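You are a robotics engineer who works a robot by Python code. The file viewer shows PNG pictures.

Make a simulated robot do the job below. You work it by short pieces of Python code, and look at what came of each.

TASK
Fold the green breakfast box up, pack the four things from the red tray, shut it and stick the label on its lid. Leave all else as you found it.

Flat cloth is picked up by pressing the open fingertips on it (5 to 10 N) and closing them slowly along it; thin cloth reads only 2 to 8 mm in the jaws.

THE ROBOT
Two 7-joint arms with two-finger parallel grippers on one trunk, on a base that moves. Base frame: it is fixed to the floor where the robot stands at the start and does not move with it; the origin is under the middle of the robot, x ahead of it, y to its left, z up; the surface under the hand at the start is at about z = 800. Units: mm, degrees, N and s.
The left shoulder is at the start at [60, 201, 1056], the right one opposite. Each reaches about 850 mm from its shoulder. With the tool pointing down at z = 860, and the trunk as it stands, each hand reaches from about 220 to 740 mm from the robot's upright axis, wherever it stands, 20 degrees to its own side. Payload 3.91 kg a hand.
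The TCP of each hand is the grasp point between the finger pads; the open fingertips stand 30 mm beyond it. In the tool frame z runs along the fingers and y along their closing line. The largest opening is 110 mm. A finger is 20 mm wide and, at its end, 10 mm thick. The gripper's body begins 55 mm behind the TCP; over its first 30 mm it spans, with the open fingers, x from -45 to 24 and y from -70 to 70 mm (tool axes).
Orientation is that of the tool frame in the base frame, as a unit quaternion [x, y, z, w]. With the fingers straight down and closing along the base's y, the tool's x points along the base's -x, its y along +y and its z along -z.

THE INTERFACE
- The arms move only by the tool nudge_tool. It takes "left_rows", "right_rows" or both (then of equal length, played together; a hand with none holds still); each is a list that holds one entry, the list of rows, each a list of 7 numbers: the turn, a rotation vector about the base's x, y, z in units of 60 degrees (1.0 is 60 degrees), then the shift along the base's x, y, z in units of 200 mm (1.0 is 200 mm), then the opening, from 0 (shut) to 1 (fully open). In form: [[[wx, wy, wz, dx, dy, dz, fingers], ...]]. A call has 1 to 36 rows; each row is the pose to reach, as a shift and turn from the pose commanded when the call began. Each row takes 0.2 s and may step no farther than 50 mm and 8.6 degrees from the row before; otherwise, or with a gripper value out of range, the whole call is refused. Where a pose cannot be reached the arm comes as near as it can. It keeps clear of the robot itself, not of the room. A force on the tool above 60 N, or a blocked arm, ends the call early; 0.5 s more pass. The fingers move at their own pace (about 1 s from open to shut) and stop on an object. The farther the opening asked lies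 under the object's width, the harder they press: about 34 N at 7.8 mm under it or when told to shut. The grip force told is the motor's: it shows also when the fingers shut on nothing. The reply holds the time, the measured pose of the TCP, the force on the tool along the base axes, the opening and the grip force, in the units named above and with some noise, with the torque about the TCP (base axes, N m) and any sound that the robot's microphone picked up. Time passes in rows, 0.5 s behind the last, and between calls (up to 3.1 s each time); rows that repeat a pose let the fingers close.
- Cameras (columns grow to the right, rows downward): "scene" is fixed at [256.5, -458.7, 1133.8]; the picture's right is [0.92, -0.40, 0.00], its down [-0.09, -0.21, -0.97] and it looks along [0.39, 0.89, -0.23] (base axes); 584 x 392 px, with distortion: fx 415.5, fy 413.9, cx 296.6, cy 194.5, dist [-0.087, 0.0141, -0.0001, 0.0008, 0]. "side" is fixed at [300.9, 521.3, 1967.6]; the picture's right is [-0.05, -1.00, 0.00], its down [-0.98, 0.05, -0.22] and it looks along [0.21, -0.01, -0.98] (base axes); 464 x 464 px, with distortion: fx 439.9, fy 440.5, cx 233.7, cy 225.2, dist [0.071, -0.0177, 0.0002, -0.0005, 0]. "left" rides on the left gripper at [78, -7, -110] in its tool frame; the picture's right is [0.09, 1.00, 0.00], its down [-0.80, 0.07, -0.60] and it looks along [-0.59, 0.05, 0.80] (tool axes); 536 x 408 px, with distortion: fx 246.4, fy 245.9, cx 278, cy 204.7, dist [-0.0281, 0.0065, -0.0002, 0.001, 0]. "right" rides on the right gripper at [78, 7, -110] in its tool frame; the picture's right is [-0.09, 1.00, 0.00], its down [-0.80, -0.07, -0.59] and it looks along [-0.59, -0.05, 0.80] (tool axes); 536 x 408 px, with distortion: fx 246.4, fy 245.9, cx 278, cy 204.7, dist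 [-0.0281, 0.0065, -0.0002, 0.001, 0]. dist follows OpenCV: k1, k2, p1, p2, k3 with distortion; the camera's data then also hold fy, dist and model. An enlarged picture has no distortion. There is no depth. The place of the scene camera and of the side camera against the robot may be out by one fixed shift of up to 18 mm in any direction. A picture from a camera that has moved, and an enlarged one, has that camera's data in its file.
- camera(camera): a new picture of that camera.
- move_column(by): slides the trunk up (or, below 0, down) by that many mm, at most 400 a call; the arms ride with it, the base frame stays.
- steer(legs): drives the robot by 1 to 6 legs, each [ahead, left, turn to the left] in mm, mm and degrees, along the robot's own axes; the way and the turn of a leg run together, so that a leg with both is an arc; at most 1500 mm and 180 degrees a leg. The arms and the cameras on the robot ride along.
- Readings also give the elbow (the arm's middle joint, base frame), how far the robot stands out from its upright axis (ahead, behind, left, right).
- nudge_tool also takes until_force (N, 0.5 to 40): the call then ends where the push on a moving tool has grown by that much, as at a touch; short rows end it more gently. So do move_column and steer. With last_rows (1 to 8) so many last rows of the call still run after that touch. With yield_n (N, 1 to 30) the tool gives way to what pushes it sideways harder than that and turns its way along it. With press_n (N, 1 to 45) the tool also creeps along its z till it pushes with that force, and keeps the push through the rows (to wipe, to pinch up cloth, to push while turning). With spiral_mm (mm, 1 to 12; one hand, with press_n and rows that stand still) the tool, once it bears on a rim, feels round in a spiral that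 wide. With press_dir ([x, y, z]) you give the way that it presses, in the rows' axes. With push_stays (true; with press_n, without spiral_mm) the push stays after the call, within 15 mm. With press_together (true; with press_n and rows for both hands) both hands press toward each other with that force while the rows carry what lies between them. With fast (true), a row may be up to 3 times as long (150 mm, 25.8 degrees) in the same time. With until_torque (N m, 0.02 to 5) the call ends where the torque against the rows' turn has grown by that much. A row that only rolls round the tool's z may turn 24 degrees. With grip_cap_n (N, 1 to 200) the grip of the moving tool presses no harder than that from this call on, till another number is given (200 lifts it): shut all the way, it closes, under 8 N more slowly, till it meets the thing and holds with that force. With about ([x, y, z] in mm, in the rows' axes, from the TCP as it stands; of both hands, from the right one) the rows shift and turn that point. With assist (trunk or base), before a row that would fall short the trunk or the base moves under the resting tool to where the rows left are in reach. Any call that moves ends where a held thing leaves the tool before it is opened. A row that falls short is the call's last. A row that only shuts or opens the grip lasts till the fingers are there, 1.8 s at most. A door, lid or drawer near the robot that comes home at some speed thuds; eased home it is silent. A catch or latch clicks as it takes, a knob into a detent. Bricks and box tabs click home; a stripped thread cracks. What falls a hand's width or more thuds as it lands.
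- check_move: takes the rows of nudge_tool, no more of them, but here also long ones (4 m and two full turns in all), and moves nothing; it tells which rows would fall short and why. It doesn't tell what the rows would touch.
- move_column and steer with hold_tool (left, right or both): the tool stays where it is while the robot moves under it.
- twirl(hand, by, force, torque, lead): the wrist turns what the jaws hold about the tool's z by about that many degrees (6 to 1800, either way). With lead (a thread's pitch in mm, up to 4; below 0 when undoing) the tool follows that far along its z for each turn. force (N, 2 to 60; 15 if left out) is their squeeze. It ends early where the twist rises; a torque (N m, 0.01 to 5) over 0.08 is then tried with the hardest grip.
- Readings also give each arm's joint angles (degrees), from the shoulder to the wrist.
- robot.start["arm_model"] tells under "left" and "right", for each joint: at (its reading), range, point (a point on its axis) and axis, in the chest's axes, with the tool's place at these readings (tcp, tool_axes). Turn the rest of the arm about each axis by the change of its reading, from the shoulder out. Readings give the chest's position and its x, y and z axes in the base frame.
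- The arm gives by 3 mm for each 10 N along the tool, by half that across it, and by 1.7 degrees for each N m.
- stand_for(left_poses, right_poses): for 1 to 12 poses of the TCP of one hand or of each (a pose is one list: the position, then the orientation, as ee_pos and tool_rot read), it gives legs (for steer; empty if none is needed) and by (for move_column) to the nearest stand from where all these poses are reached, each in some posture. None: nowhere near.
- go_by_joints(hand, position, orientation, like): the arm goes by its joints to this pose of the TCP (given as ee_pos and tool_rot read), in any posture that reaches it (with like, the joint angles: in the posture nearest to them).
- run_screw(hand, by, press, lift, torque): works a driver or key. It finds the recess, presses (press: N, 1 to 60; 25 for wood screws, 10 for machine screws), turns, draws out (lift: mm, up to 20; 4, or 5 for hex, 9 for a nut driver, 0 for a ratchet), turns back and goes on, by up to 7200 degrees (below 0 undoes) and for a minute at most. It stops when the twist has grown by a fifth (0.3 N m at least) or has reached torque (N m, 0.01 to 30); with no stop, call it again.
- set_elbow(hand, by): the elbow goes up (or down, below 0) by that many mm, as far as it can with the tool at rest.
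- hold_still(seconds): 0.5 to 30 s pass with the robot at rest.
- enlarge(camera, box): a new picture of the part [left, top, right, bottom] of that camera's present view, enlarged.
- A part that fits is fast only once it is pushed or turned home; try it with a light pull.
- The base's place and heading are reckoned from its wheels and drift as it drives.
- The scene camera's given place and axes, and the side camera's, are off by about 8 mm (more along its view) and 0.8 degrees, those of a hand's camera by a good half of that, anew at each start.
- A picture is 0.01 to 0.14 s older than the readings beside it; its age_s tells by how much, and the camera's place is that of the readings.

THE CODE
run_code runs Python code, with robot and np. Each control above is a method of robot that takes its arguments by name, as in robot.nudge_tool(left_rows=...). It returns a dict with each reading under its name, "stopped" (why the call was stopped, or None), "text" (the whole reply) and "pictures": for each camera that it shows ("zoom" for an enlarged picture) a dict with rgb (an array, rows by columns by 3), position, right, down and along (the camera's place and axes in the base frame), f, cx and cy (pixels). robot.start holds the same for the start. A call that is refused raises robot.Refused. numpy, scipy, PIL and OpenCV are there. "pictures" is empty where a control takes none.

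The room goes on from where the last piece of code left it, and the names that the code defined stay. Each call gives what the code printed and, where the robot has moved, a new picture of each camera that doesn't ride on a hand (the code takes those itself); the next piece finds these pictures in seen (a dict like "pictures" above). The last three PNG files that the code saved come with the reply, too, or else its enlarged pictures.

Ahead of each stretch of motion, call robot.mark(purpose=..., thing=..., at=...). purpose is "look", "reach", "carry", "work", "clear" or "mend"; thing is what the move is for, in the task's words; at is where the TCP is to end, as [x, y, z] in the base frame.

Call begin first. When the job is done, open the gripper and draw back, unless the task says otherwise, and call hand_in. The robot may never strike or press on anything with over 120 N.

Request:
begin()

```text
The code runs in /workdir/runs/start0.
time_s: 0.0
left_ee_pos: [183.1, 569.0, 1131.4]
left_tool_rot: [0.0, 1.0, -0.001, 0.0]
left_wrist_force: [0.3, -0.5, 0.5]
left_ft_torque: [0.0, 0.01, 0.0]
left_opening: 109.8
left_finger_force: 0.2
left_joint angles: [36.5, -6.2, -23.9, 85.7, -12.3, 82.4, -60.8]
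left_elbow: [29.4, 296.6, 1380.2]
right_ee_pos: [444.0, 48.0, 1037.6]
right_tool_rot: [0.0, 1.0, 0.0, 0.0]
right_wrist_force: [-0.5, 0.0, 0.3]
right_ft_torque: [0.01, 0.03, 0.02]
right_opening: 109.9
right_finger_force: 0.1
right_joint angles: [-34.9, 40.6, 4.7, 81.6, -19.6, 71.8, 47.3]
right_elbow: [240.1, -171.4, 1339.0]
trunk travel left (down, up): [-500.0, 90.0]
robot x, y, heading: [2.3, 0.2, 0.3]
stands out: [496.0, 287.0, 638.0, 296.0]
chest position: [1.2, 1.5, 1056.3]
chest axes: [[1.0, 0.0, -0.0012], [0.0, 1.0, -0.0012], [0.0012, 0.0012, 1.0]]
at 0 s; pictures: scene, side
```

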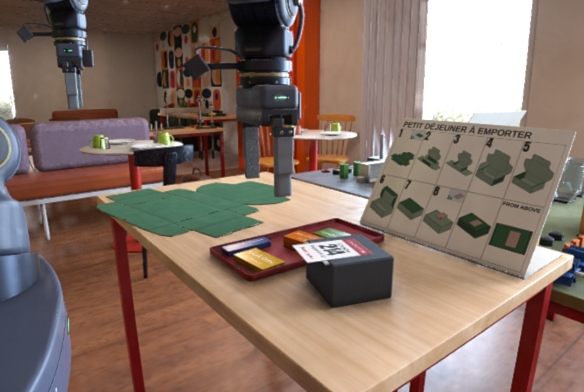

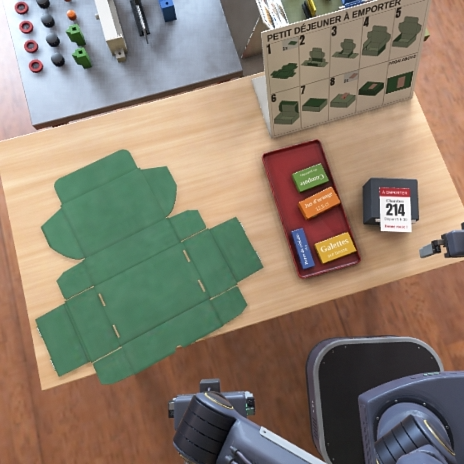

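```python
from PIL import Image
import cv2
def save(p,name):
    Image.fromarray(p['rgb'] if isinstance(p,dict) else p).save(name)
r=robot.enlarge(camera='scene',box=[355,110,584,285]); save(r['pictures']['zoom'],'a.png'); print(r['pictures']['zoom']['rgb'].shape)
r=robot.enlarge(camera='side',box=[255,0,440,145]); save(r['pictures']['zoom'],'b.png')
r=robot.enlarge(camera='side',box=[20,140,280,400]); save(r['pictures']['zoom'],'c.png')
print(r['text'])
print(robot.start.keys())
print(robot.start['arm_model'])
```

```text
(391, 584, 3)
1.80 times; it has an f, cx and cy of its own
dict_keys(['stopped', 'text', 'time_s', 'left_ee_pos', 'left_tool_rot', 'left_wrist_force', 'left_ft_torque', 'left_opening', 'left_finger_force', 'left_joint angles', 'left_elbow', 'right_ee_pos', 'right_tool_rot', 'right_wrist_force', 'right_ft_torque', 'right_opening', 'right_finger_force', 'right_joint angles', 'right_elbow', 'trunk travel left (down, up)', 'robot x, y, heading', 'stands out', 'chest position', 'chest axes', 'pictures', 'arm_model'])
{'left': {'at': [36.46, -6.25, -23.87, 85.72, -12.32, 82.43, -60.85], 'range': [[-129.0, 129.0], [-84.0, 118.0], [-147.0, 147.0], [2.0, 152.0], [-164.0, 164.0], [-115.0, 115.0], [-172.0, 172.0]], 'point': [[58.9, 145.1, -150.7], [58.7, 200.1, 0.5], [49.8, 228.4, 97.5], [28.8, 294.4, 323.7], [77.0, 380.9, 310.8], [179.5, 564.6, 283.2], [179.6, 564.7, 213.2]], 'axis': [[-0.0011, 0.3417, 0.9398], [-0.594, 0.7558, -0.2756], [0.0886, -0.279, -0.9562], [-0.8667, 0.4515, -0.2121], [-0.4829, -0.866, 0.1298], [-0.8734, 0.487, -0.0004], [-0.0013, -0.0015, 1.0]], 'slides': [False, False, False, False, False, False, False], 'tcp': [179.7, 564.9, 78.2], 'tool_axes': [[-1.0, -0.0001, -0.0013], [-0.0001, 1.0, 0.0015], [0.0013, 0.0015, -1.0]]}, 'right': {'at':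 [-34.88, 40.61, 4.72, 81.6, -19.6, 71.83, 47.29], 'range': [[-129.0, 129.0], [-84.0, 118.0], [-147.0, 147.0], [2.0, 152.0], [-164.0, 164.0], [-115.0, 115.0], [-172.0, 172.0]], 'point': [[58.9, -147.3, -151.1], [58.7, -202.7, 0.0], [112.8, -193.7, 85.4], [238.9, -172.8, 284.5], [303.4, -103.1, 253.6], [440.4, 45.0, 188.1], [440.6, 45.2, 118.1]], 'axis': [[0.0011, 0.3441, -0.939], [-0.5723, 0.7702, 0.2816], [0.533, 0.0884, 0.8415], [-0.6216, 0.7157, 0.3185], [0.6458, 0.6983, -0.3088], [-0.7343, 0.6788, -0.0006], [0.0026, 0.0019, -1.0]], 'slides': [False, False, False, False, False, False, False], 'tcp': [440.9, 45.4, -16.9], 'tool_axes': [[-1.0, 0.0007, -0.0026], [0.0007, 1.0, 0.0019], [0.0026, 0.0019, -1.0]]}}
at 0 s; pictures: a.png, b.png, c.png
```

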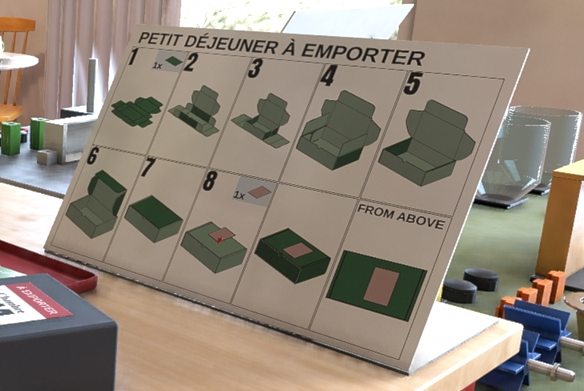

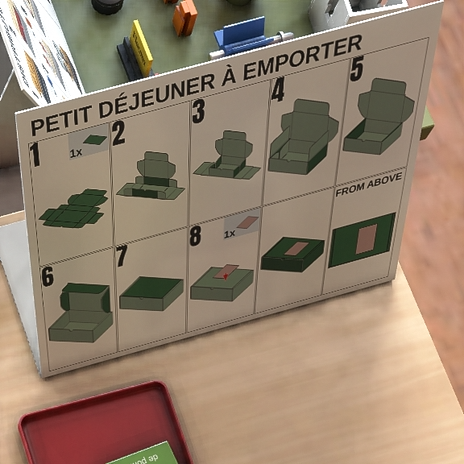

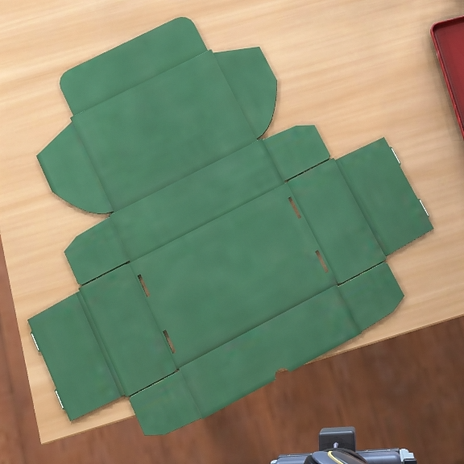

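```python
r=robot.enlarge(camera='scene',box=[385,125,480,190]); a=r['pictures']['zoom']['rgb']
r=robot.enlarge(camera='scene',box=[465,132,570,202]); b=r['pictures']['zoom']['rgb']
r=robot.enlarge(camera='scene',box=[365,175,470,245]); c=r['pictures']['zoom']['rgb']
r=robot.enlarge(camera='scene',box=[445,190,555,265]); d=r['pictures']['zoom']['rgb']
print(a.shape,b.shape,c.shape,d.shape)
def pad(x,h,w):
    o=np.zeros((h,w,3),np.uint8);o[:x.shape[0],:x.shape[1]]=x;return o
def grid(ims,n=2):
    h=max(i.shape[0] for i in ims);w=max(i.shape[1] for i in ims)
    ims=[pad(i,h,w) for i in ims]
    while len(ims)%n: ims.append(np.zeros((h,w,3),np.uint8))
    return np.vstack([np.hstack(ims[i:i+n]) for i in range(0,len(ims),n)])
save(cv2.resize(grid([a,b,c,d]),None,fx=1.3,fy=1.3,interpolation=cv2.INTER_CUBIC),'a.png')
r=robot.enlarge(camera='side',box=[262,10,352,100]); a=r['pictures']['zoom']['rgb']
r=robot.enlarge(camera='side',box=[340,0,430,90]); b=r['pictures']['zoom']['rgb']
r=robot.enlarge(camera='side',box=[262,60,352,150]); c=r['pictures']['zoom']['rgb']
r=robot.enlarge(camera='side',box=[340,40,430,130]); d=r['pictures']['zoom']['rgb']
save(cv2.resize(grid([a,b,c,d]),None,fx=1.3,fy=1.3,interpolation=cv2.INTER_CUBIC),'b.png')
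r=robot.enlarge(camera='side',box=[255,130,425,300]); a=r['pictures']['zoom']['rgb']
r=robot.enlarge(camera='scene',box=[195,200,405,320]); b=r['pictures']['zoom']['rgb']
r=robot.enlarge(camera='scene',box=[90,150,300,260]); c=r['pictures']['zoom']['rgb']
save(grid([a,b,c]),'c.png')
```

```text
(391, 584, 3) (391, 584, 3) (391, 584, 3) (391, 584, 3)
at 0 s; pictures: a.png, b.png, c.png
```

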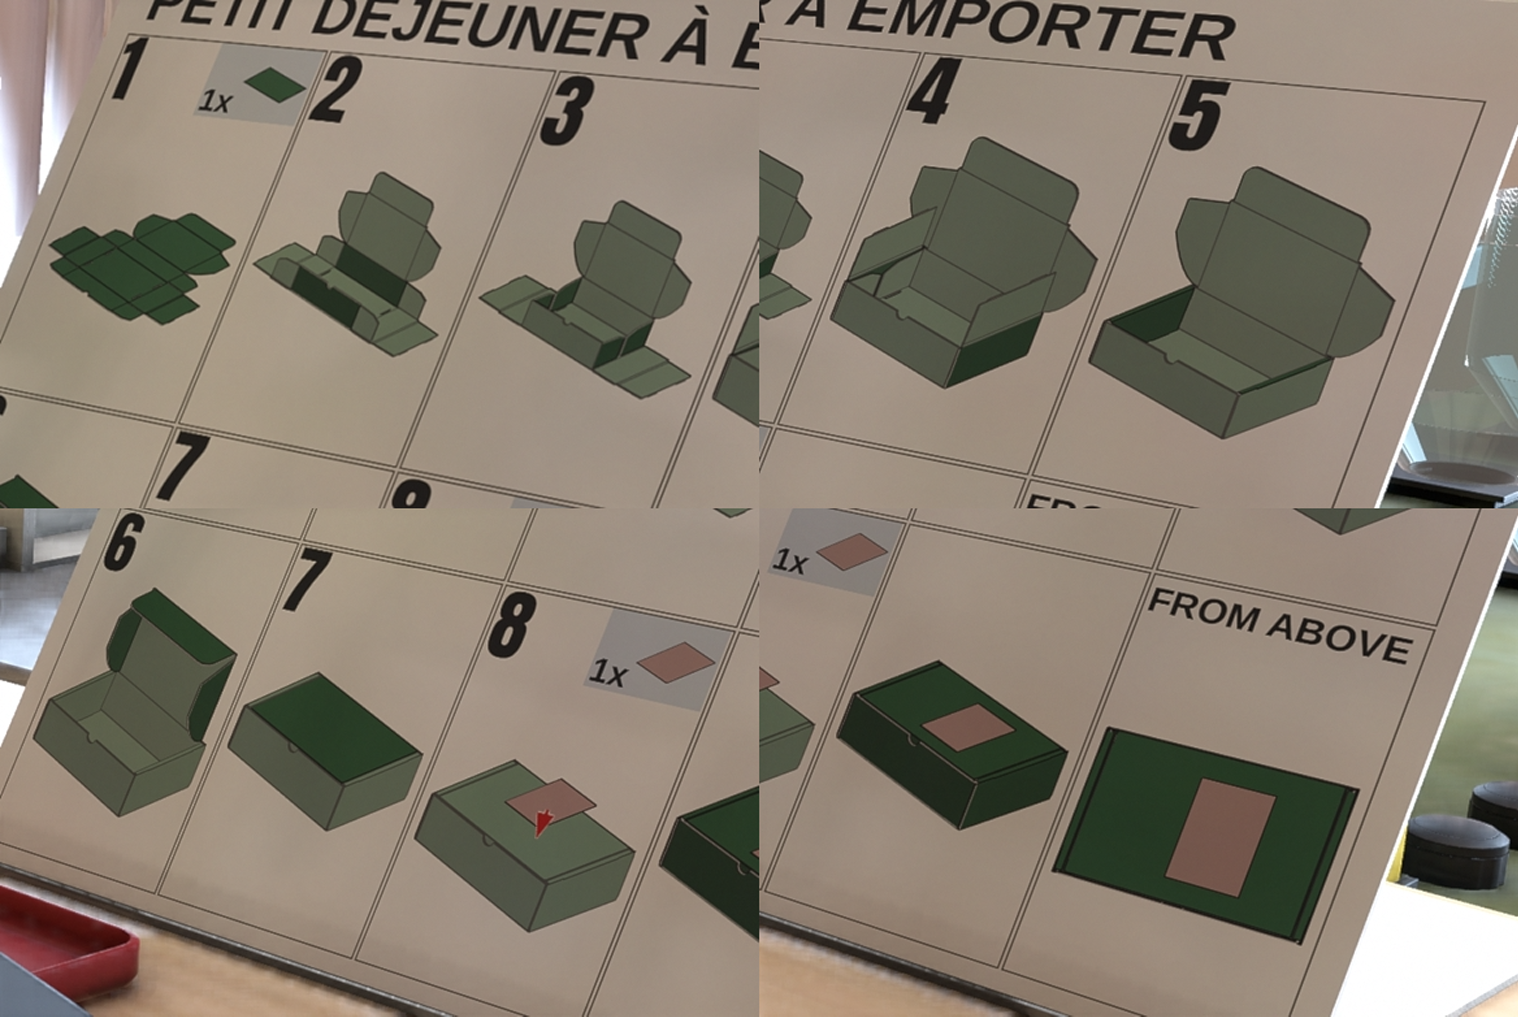

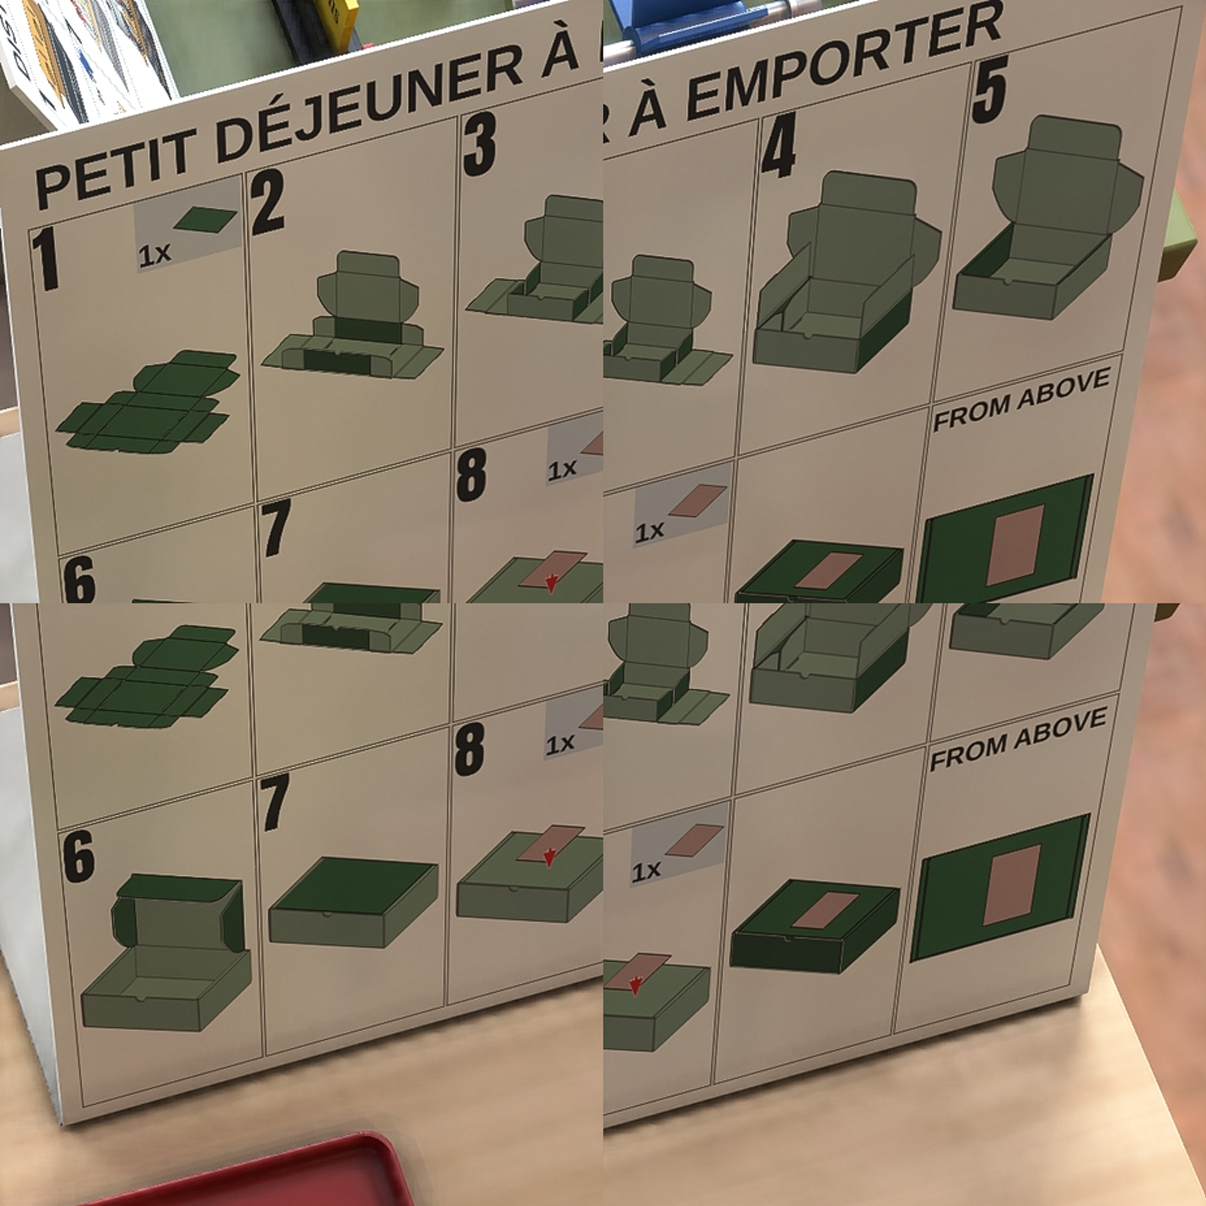

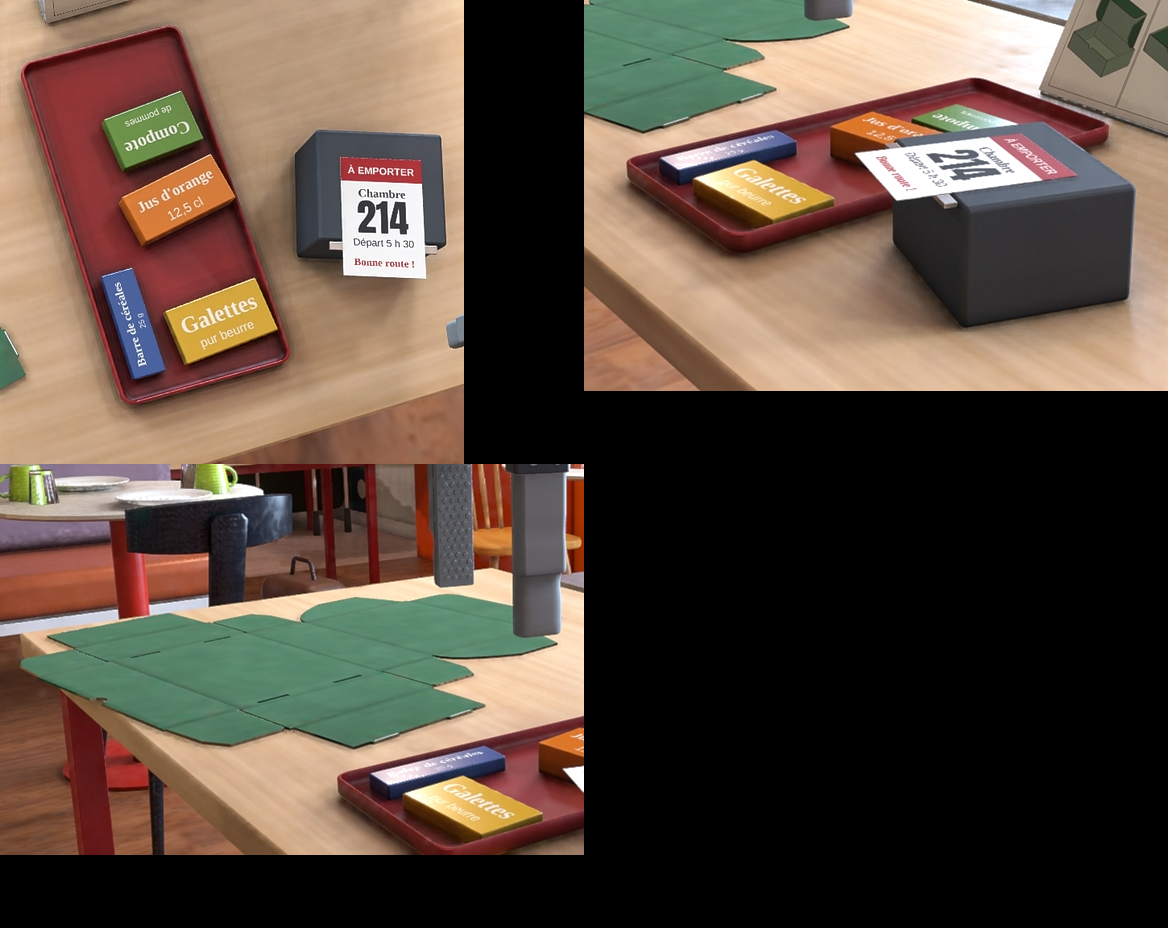

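```python
from scipy.spatial.transform import Rotation as Rot
def cam(name):
    return robot.camera(camera=name)['pictures'][name]
def zoom(name,box):
    return robot.enlarge(camera=name,box=list(box))['pictures']['zoom']
P={n:cam(n) for n in ['scene','side','left','right']}
for n in P: print(n,{k:v for k,v in P[n].items() if k!='rgb'})
save(cv2.resize(P['left']['rgb'],None,fx=2,fy=2,interpolation=cv2.INTER_CUBIC),'a.png')
save(cv2.resize(P['right']['rgb'],None,fx=2,fy=2,interpolation=cv2.INTER_CUBIC),'b.png')
z=zoom('side',[20,140,280,400]);print({k:v for k,v in z.items() if k!='rgb'})
```

```text
scene {'position': array([ 256.5, -458.7, 1133.8]), 'right': array([ 0.9169, -0.3991,  0.    ]), 'down': array([-0.0912, -0.2095, -0.9736]), 'along': array([ 0.3886,  0.8926, -0.2285]), 'f': 415.5, 'cx': 296.6, 'cy': 194.5, 'fy': 413.9, 'dist': array([-0.087 ,  0.0141, -0.0001,  0.0008,  0.    ]), 'model': 'radial', 'age_s': 0.046}
side {'position': array([ 300.9,  521.3, 1967.6]), 'right': array([-0.0537, -0.9986,  0.    ]), 'down': array([-0.9752,  0.0524, -0.2152]), 'along': array([ 0.2149, -0.0116, -0.9766]), 'f': 439.9, 'cx': 233.7, 'cy': 225.2, 'fy': 440.5, 'dist': array([ 0.071 , -0.0177,  0.0002, -0.0005,  0.    ]), 'model': 'radial', 'age_s': 0.052}
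left {'position': array([ 104.2,  561. , 1242.3]), 'right': array([-0.0881,  0.9961, -0.0021]), 'down': array([0.802 , 0.0722, 0.593 ]), 'along': array([ 0.5908,  0.0505, -0.8052]), 'f': 246.4, 'cx': 278.0, 'cy': 204.7, 'fy': 245.9, 'dist': array([-0.0281,  0.0065, -0.0002,  0.001 ,  0.    ]), 'model': 'radial', 'age_s': 0.04}
right {'position': array([ 364. ,   54.6, 1148.8]), 'right': array([ 8.840e-02,  9.961e-01, -4.000e-04]), 'down': array([ 0.8006, -0.0709,  0.595 ]), 'along': array([ 0.5926, -0.0528, -0.8037]), 'f': 246.4, 'cx': 278.0, 'cy': 204.7, 'fy': 245.9, 'dist': array([-0.0281,  0.0065, -0.0002,  0.001 ,  0.    ]), 'model': 'radial', 'age_s': 0.033}
{'position': array([ 300.9,  521.3, 1967.6]), 'right': array([-0.0537, -0.9986,  0.    ]), 'down': array([-0.9752,  0.0524, -0.2152]), 'along': array([ 0.2149, -0.0116, -0.9766]), 'f': 792.9, 'cx': 379.6, 'cy': 152.8, 'age_s': 0.052}
at 0 s; pictures: a.png, b.png
```

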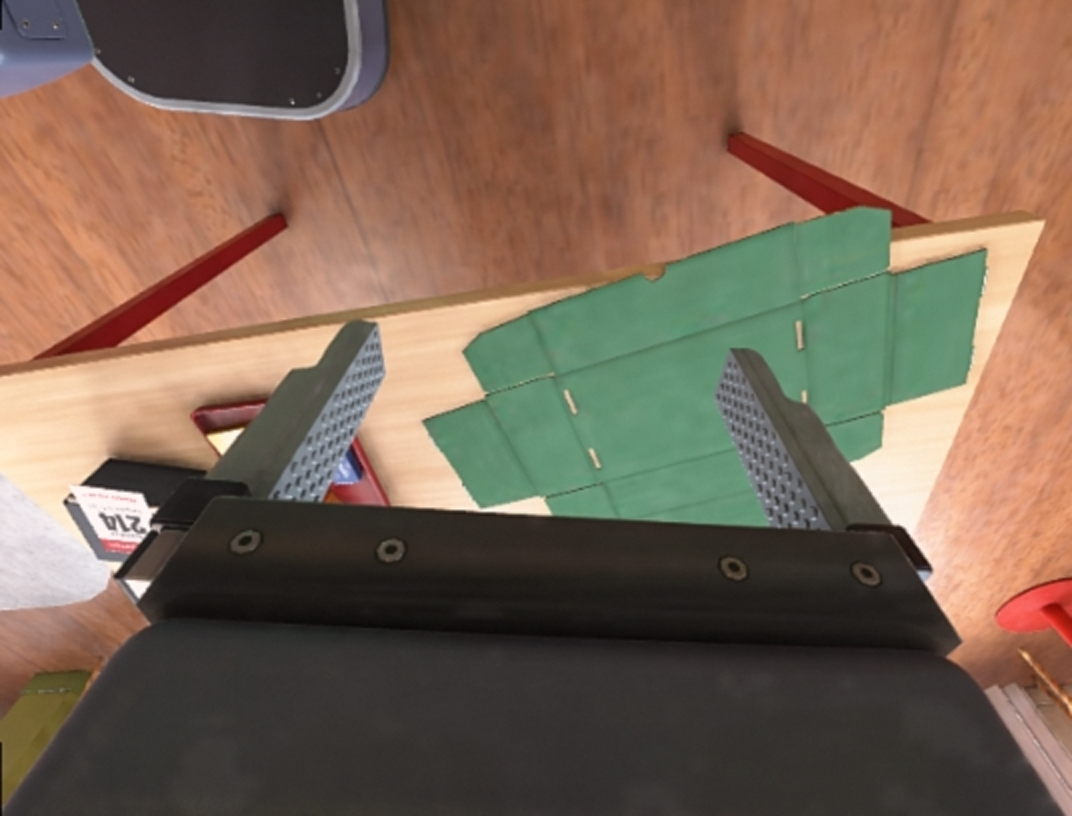

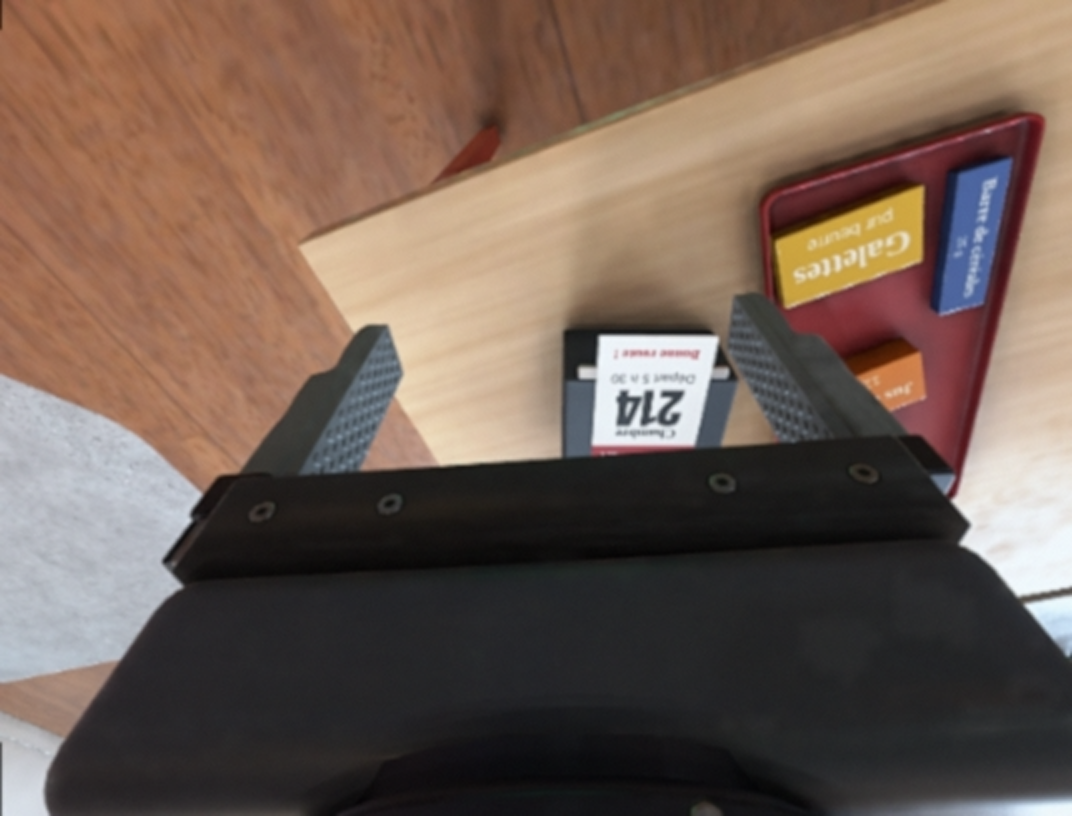

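```python
def Kmat(p): return np.array([[p['f'],0,p['cx']],[0,p.get('fy',p['f']),p['cy']],[0,0,1.]])
def Rc(p):
    M=np.array([p['right'],p['down'],p['along']],float)
    U,S,Vt=np.linalg.svd(M);return U@Vt
def proj(p,X):
    X=np.atleast_2d(np.array(X,float)); c=(X-p['position'])@Rc(p).T
    x=c[:,0]/c[:,2];y=c[:,1]/c[:,2]
    if 'dist' in p:
        k1,k2,p1,p2,k3=p['dist'];r2=x*x+y*y;s=1+k1*r2+k2*r2**2+k3*r2**3
        x,y=x*s+2*p1*x*y+p2*(r2+2*x*x),y*s+p1*(r2+2*y*y)+2*p2*x*y
    return np.stack([p['f']*x+p['cx'],p.get('fy',p['f'])*y+p['cy']],1)
def ray(p,uv):
    uv=np.array(uv,float).reshape(-1,1,2)
    n=cv2.undistortPoints(uv,Kmat(p),np.array(p['dist']) if 'dist' in p else None).reshape(-1,2)
    d=np.c_[n,np.ones(len(n))]@Rc(p); return d/np.linalg.norm(d,axis=1)[:,None]
def onz(p,uv,z):
    d=ray(p,uv);t=(z-p['position'][2])/d[:,2];return p['position']+d*t[:,None]
def tri(obs):
    A=np.zeros((3,3));b=np.zeros(3)
    for p,uv in obs:
        d=ray(p,uv)[0];M=np.eye(3)-np.outer(d,d);A+=M;b+=M@p['position']
    X=np.linalg.solve(A,b)
    return X,[float(np.linalg.norm(np.cross(X-p['position'],ray(p,uv)[0]))) for p,uv in obs]
def big(name,box,n=2):
    # several enlargements as tiles
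    x0,y0,x1,y1=box;out=[]
    for j in range(n):
        for i in range(n):
            out.append(zoom(name,[x0+(x1-x0)*i/n,y0+(y1-y0)*j/n,x0+(x1-x0)*(i+1)/n,y0+(y1-y0)*(j+1)/n]))
    return out
def rect(ps,z,org,ang,ur,vr,s=2,gridmm=50):
    # top view; u axis at angle ang (deg) drawn upward, v (to its left) drawn leftward
    if isinstance(ps,dict): ps=[ps]
    a=np.radians(ang);eu=np.array([np.cos(a),np.sin(a),0]);ev=np.array([-np.sin(a),np.cos(a),0])
    us=np.arange(ur[1],ur[0],-1/s);vs=np.arange(vr[1],vr[0],-1/s)
    U,V=np.meshgrid(us,vs,indexing='ij')
    X=np.array([org[0],org[1],z])+U[...,None]*eu+V[...,None]*ev
    out=np.zeros(U.shape+(3,),np.uint8)
    for p in ps:
        uv=proj(p,X.reshape(-1,3)).reshape(U.shape+(2,)).astype(np.float32)
        im=cv2.remap(p['rgb'],uv[...,0],uv[...,1],cv2.INTER_CUBIC,borderMode=cv2.BORDER_REPLICATE)
        h,w=p['rgb'].shape[:2];m=(uv[...,0]>=-.7)&(uv[...,0]<=w-.3)&(uv[...,1]>=-.7)&(uv[...,1]<=h-.3)
        out[m]=im[m]
    if gridmm:
        for u in np.arange(np.ceil(ur[0]/gridmm)*gridmm,ur[1],gridmm):
            y=int(round((ur[1]-u)*s));cv2.putText(out,str(int(u)),(2,y-2),0,.4,(255,255,0),1)
            for v in np.arange(np.ceil(vr[0]/gridmm)*gridmm,vr[1],gridmm):
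                x=int(round((vr[1]-v)*s));cv2.drawMarker(out,(x,y),(255,255,0),cv2.MARKER_CROSS,6,1)
        for v in np.arange(np.ceil(vr[0]/gridmm)*gridmm,vr[1],gridmm):
            x=int(round((vr[1]-v)*s));cv2.putText(out,str(int(v)),(x+2,12),0,.4,(255,255,0),1)
    return out
S=big('side',[20,130,290,400],3)
save(rect(S,802,(0,0),0,(150,850),(350,1100),s=1.6),'a.png')
Lz=big('left',[200,90,530,290],2)
save(rect(Lz,802,(0,0),0,(150,850),(350,1100),s=1.6),'b.png')
C=big('scene',[85,165,305,250],2)
save(rect(C,802,(0,0),0,(150,850),(350,1100),s=1.6),'c.png')
```

```text
at 0 s; pictures: a.png, b.png, c.png
```

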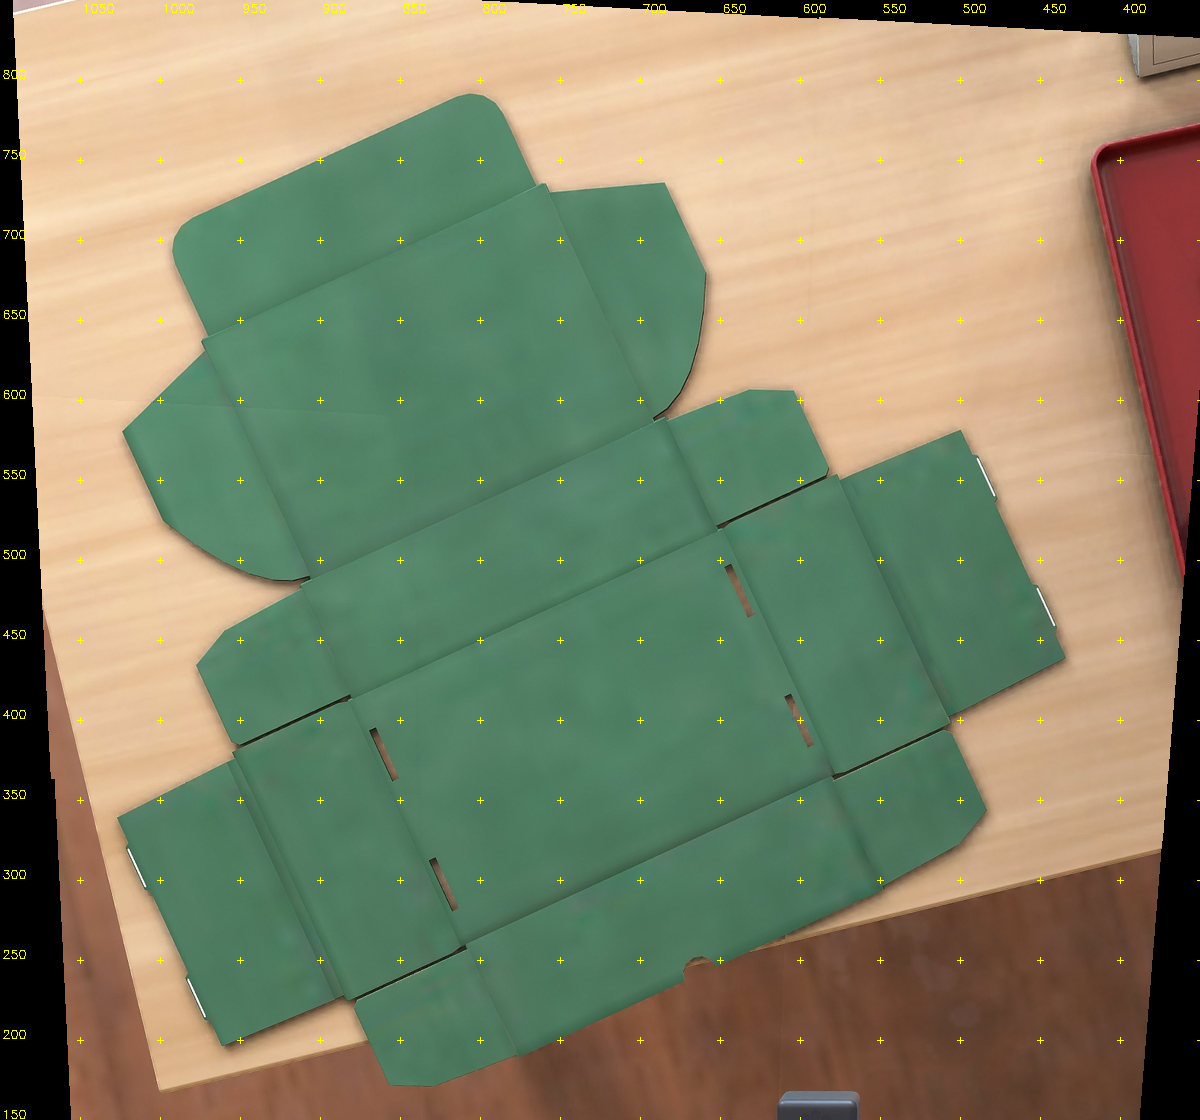

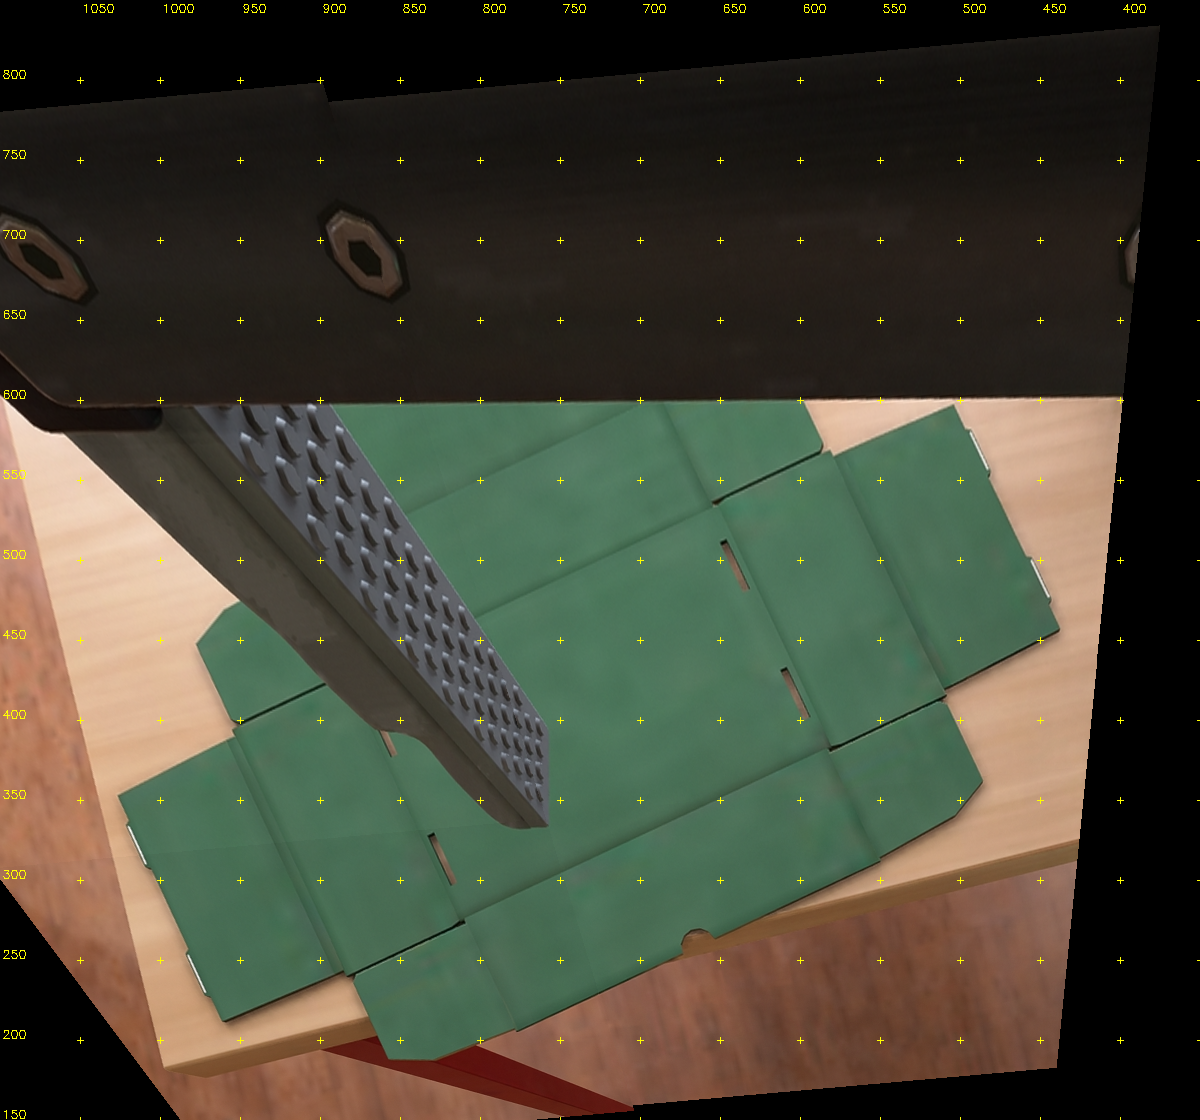

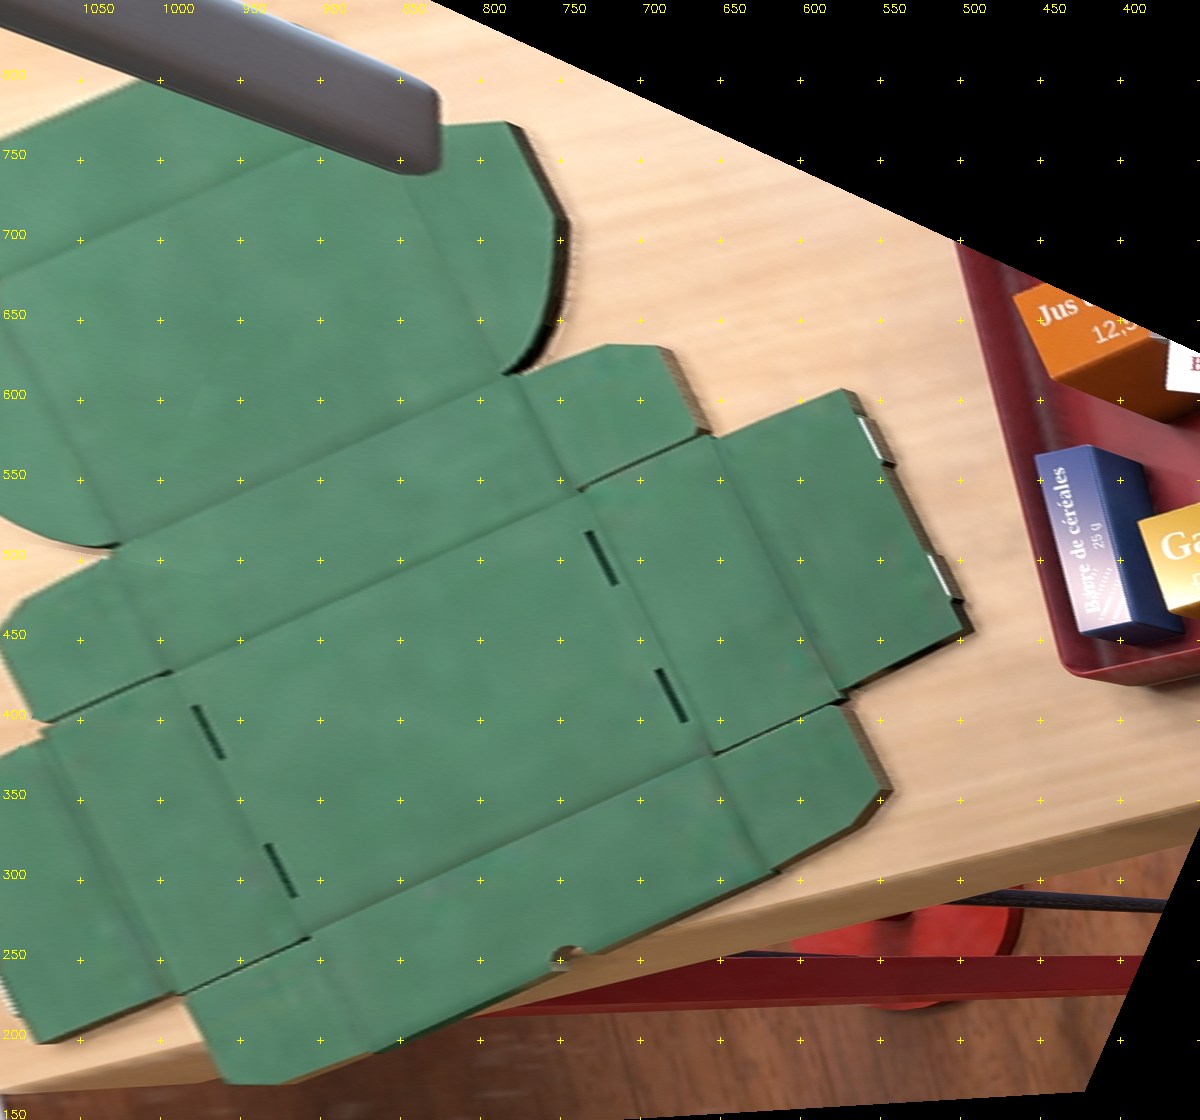

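```python
ims=[zoom('scene',b)['rgb'] for b in ([195,190,292,255],[92,175,189,240],[150,195,247,260],[195,160,292,225])]
save(cv2.resize(grid(ims),None,fx=1.3,fy=1.3,interpolation=cv2.INTER_CUBIC),'a.png')
ims=[zoom('left',b)['rgb'] for b in ([205,190,294,258],[225,145,314,213],[410,95,499,163],[410,150,499,218])]
save(cv2.resize(grid(ims),None,fx=1.4,fy=1.4,interpolation=cv2.INTER_CUBIC),'b.png')
ims=[zoom('scene',b)['rgb'] for b in ([180,0,380,205],[0,0,160,120],[0,100,300,392],[225,110,325,205])]
save(cv2.resize(grid(ims),None,fx=1.3,fy=1.3,interpolation=cv2.INTER_CUBIC),'c.png')
```

```text
at 0 s; pictures: a.png, b.png, c.png
```

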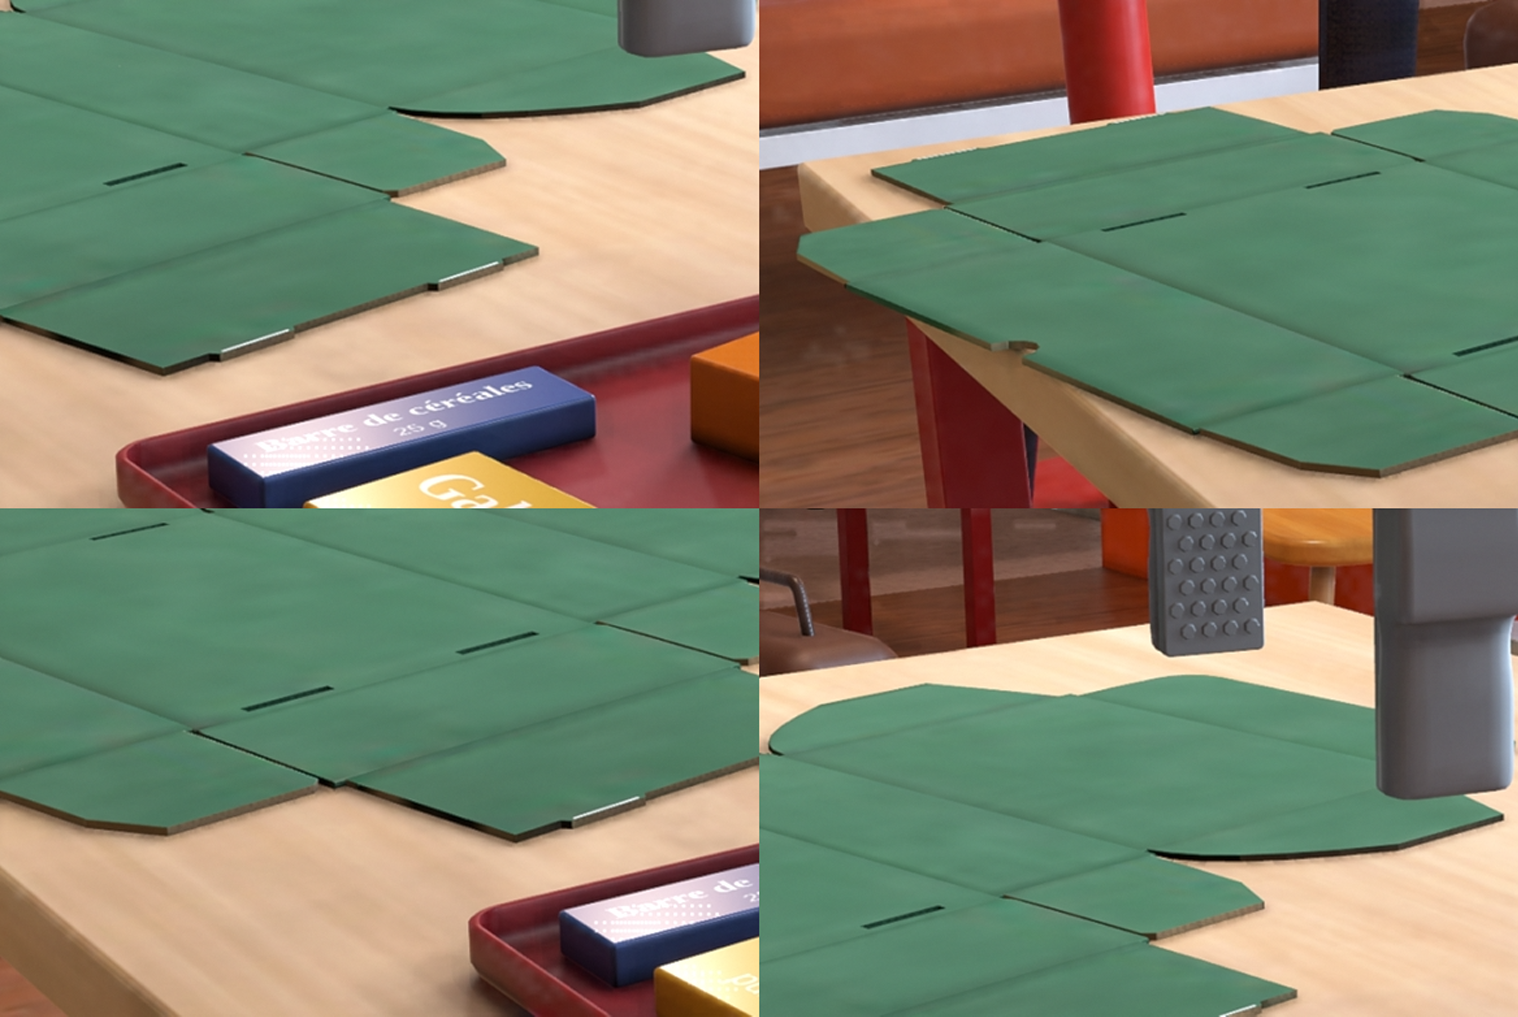

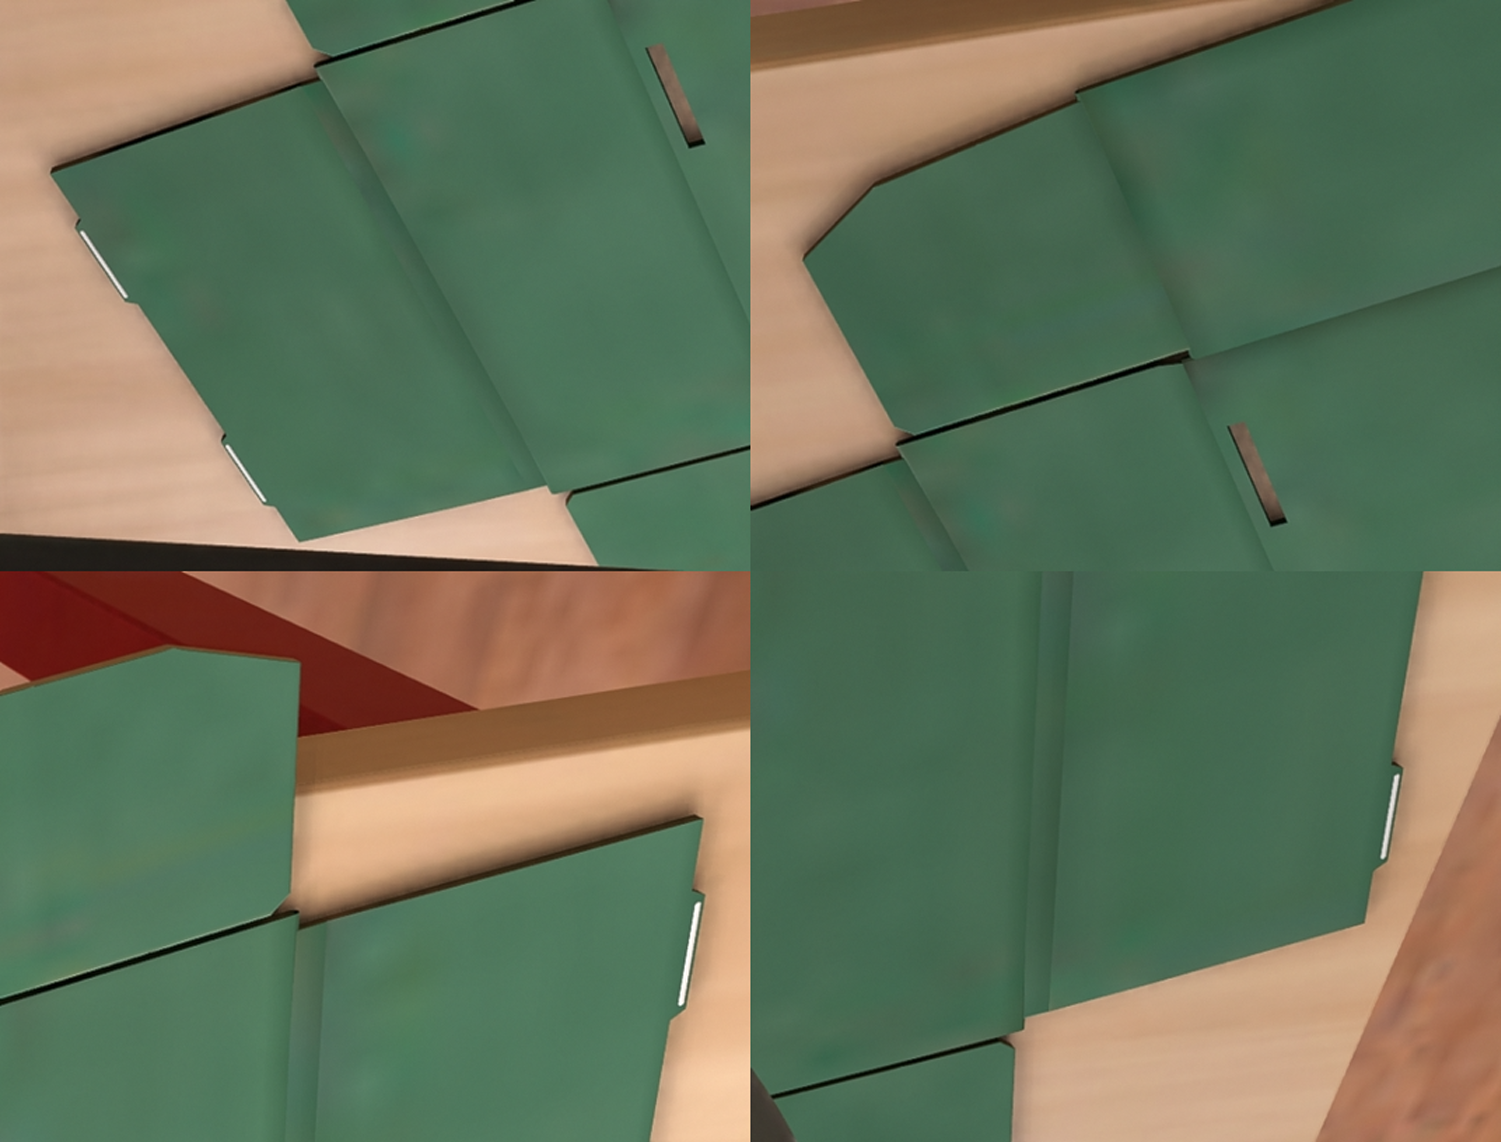

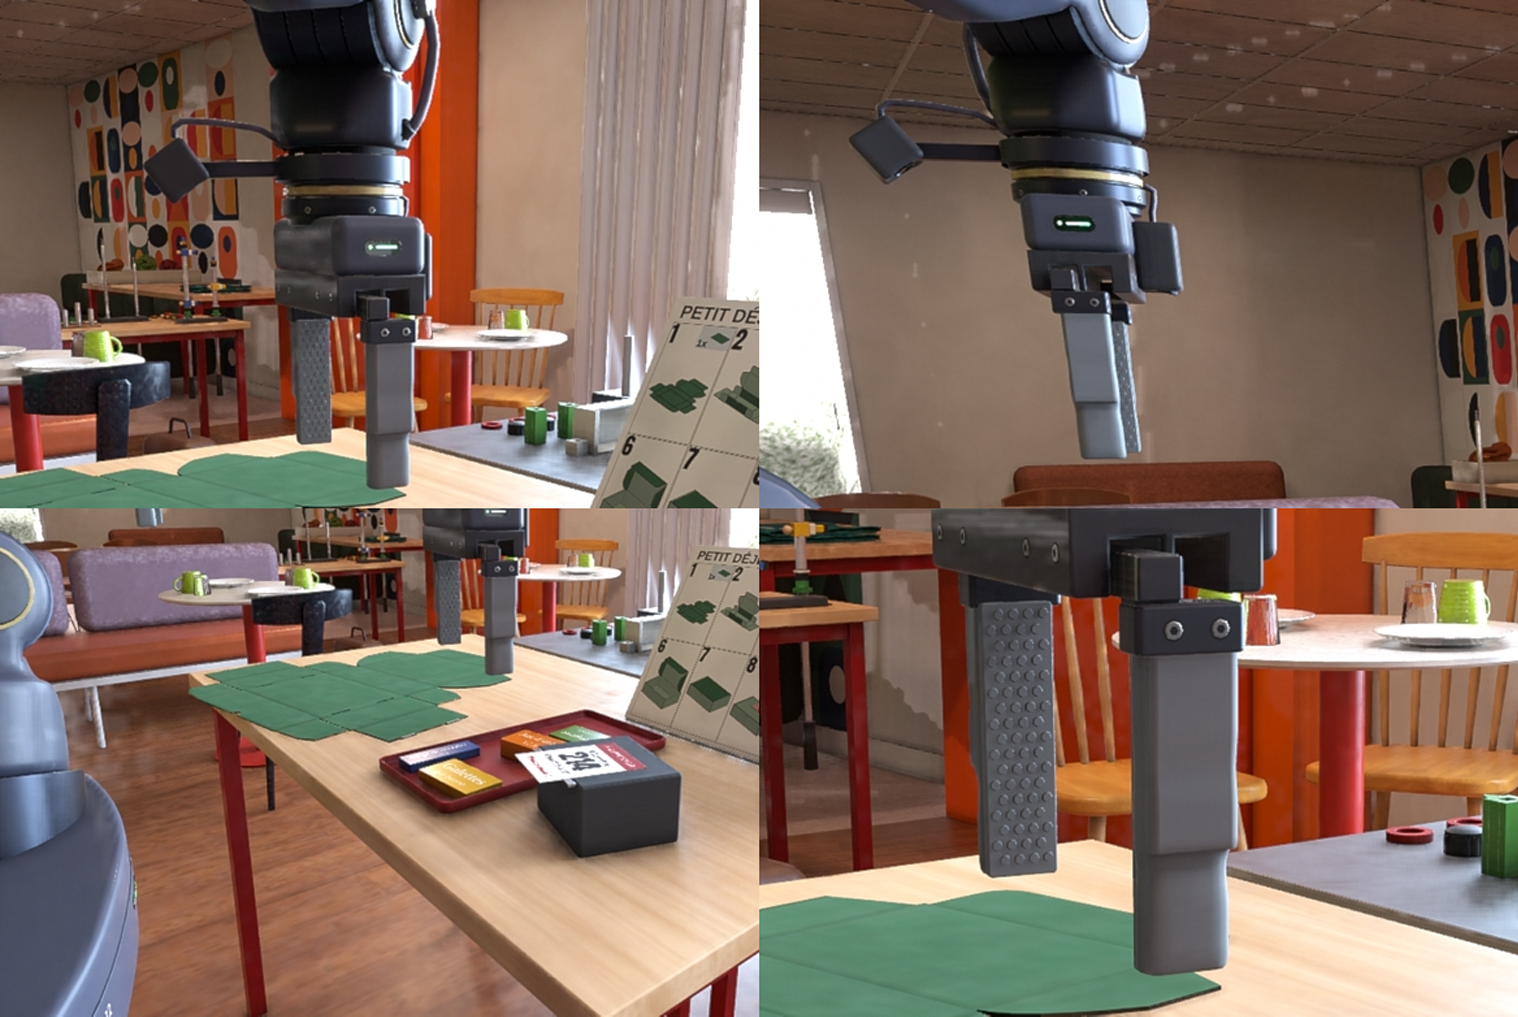

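```python
S=big('side',[20,130,290,400],4)
org=(387.5,731);ang=25.3
im=rect(S,802,org,ang,(-180,130),(-300,300),s=2.6,gridmm=20);save(im,'a.png')
im=rect(S,802,org,ang,(70,410),(-220,220),s=3,gridmm=20);save(im,'b.png')
```

```text
at 0 s; pictures: a.png, b.png
```

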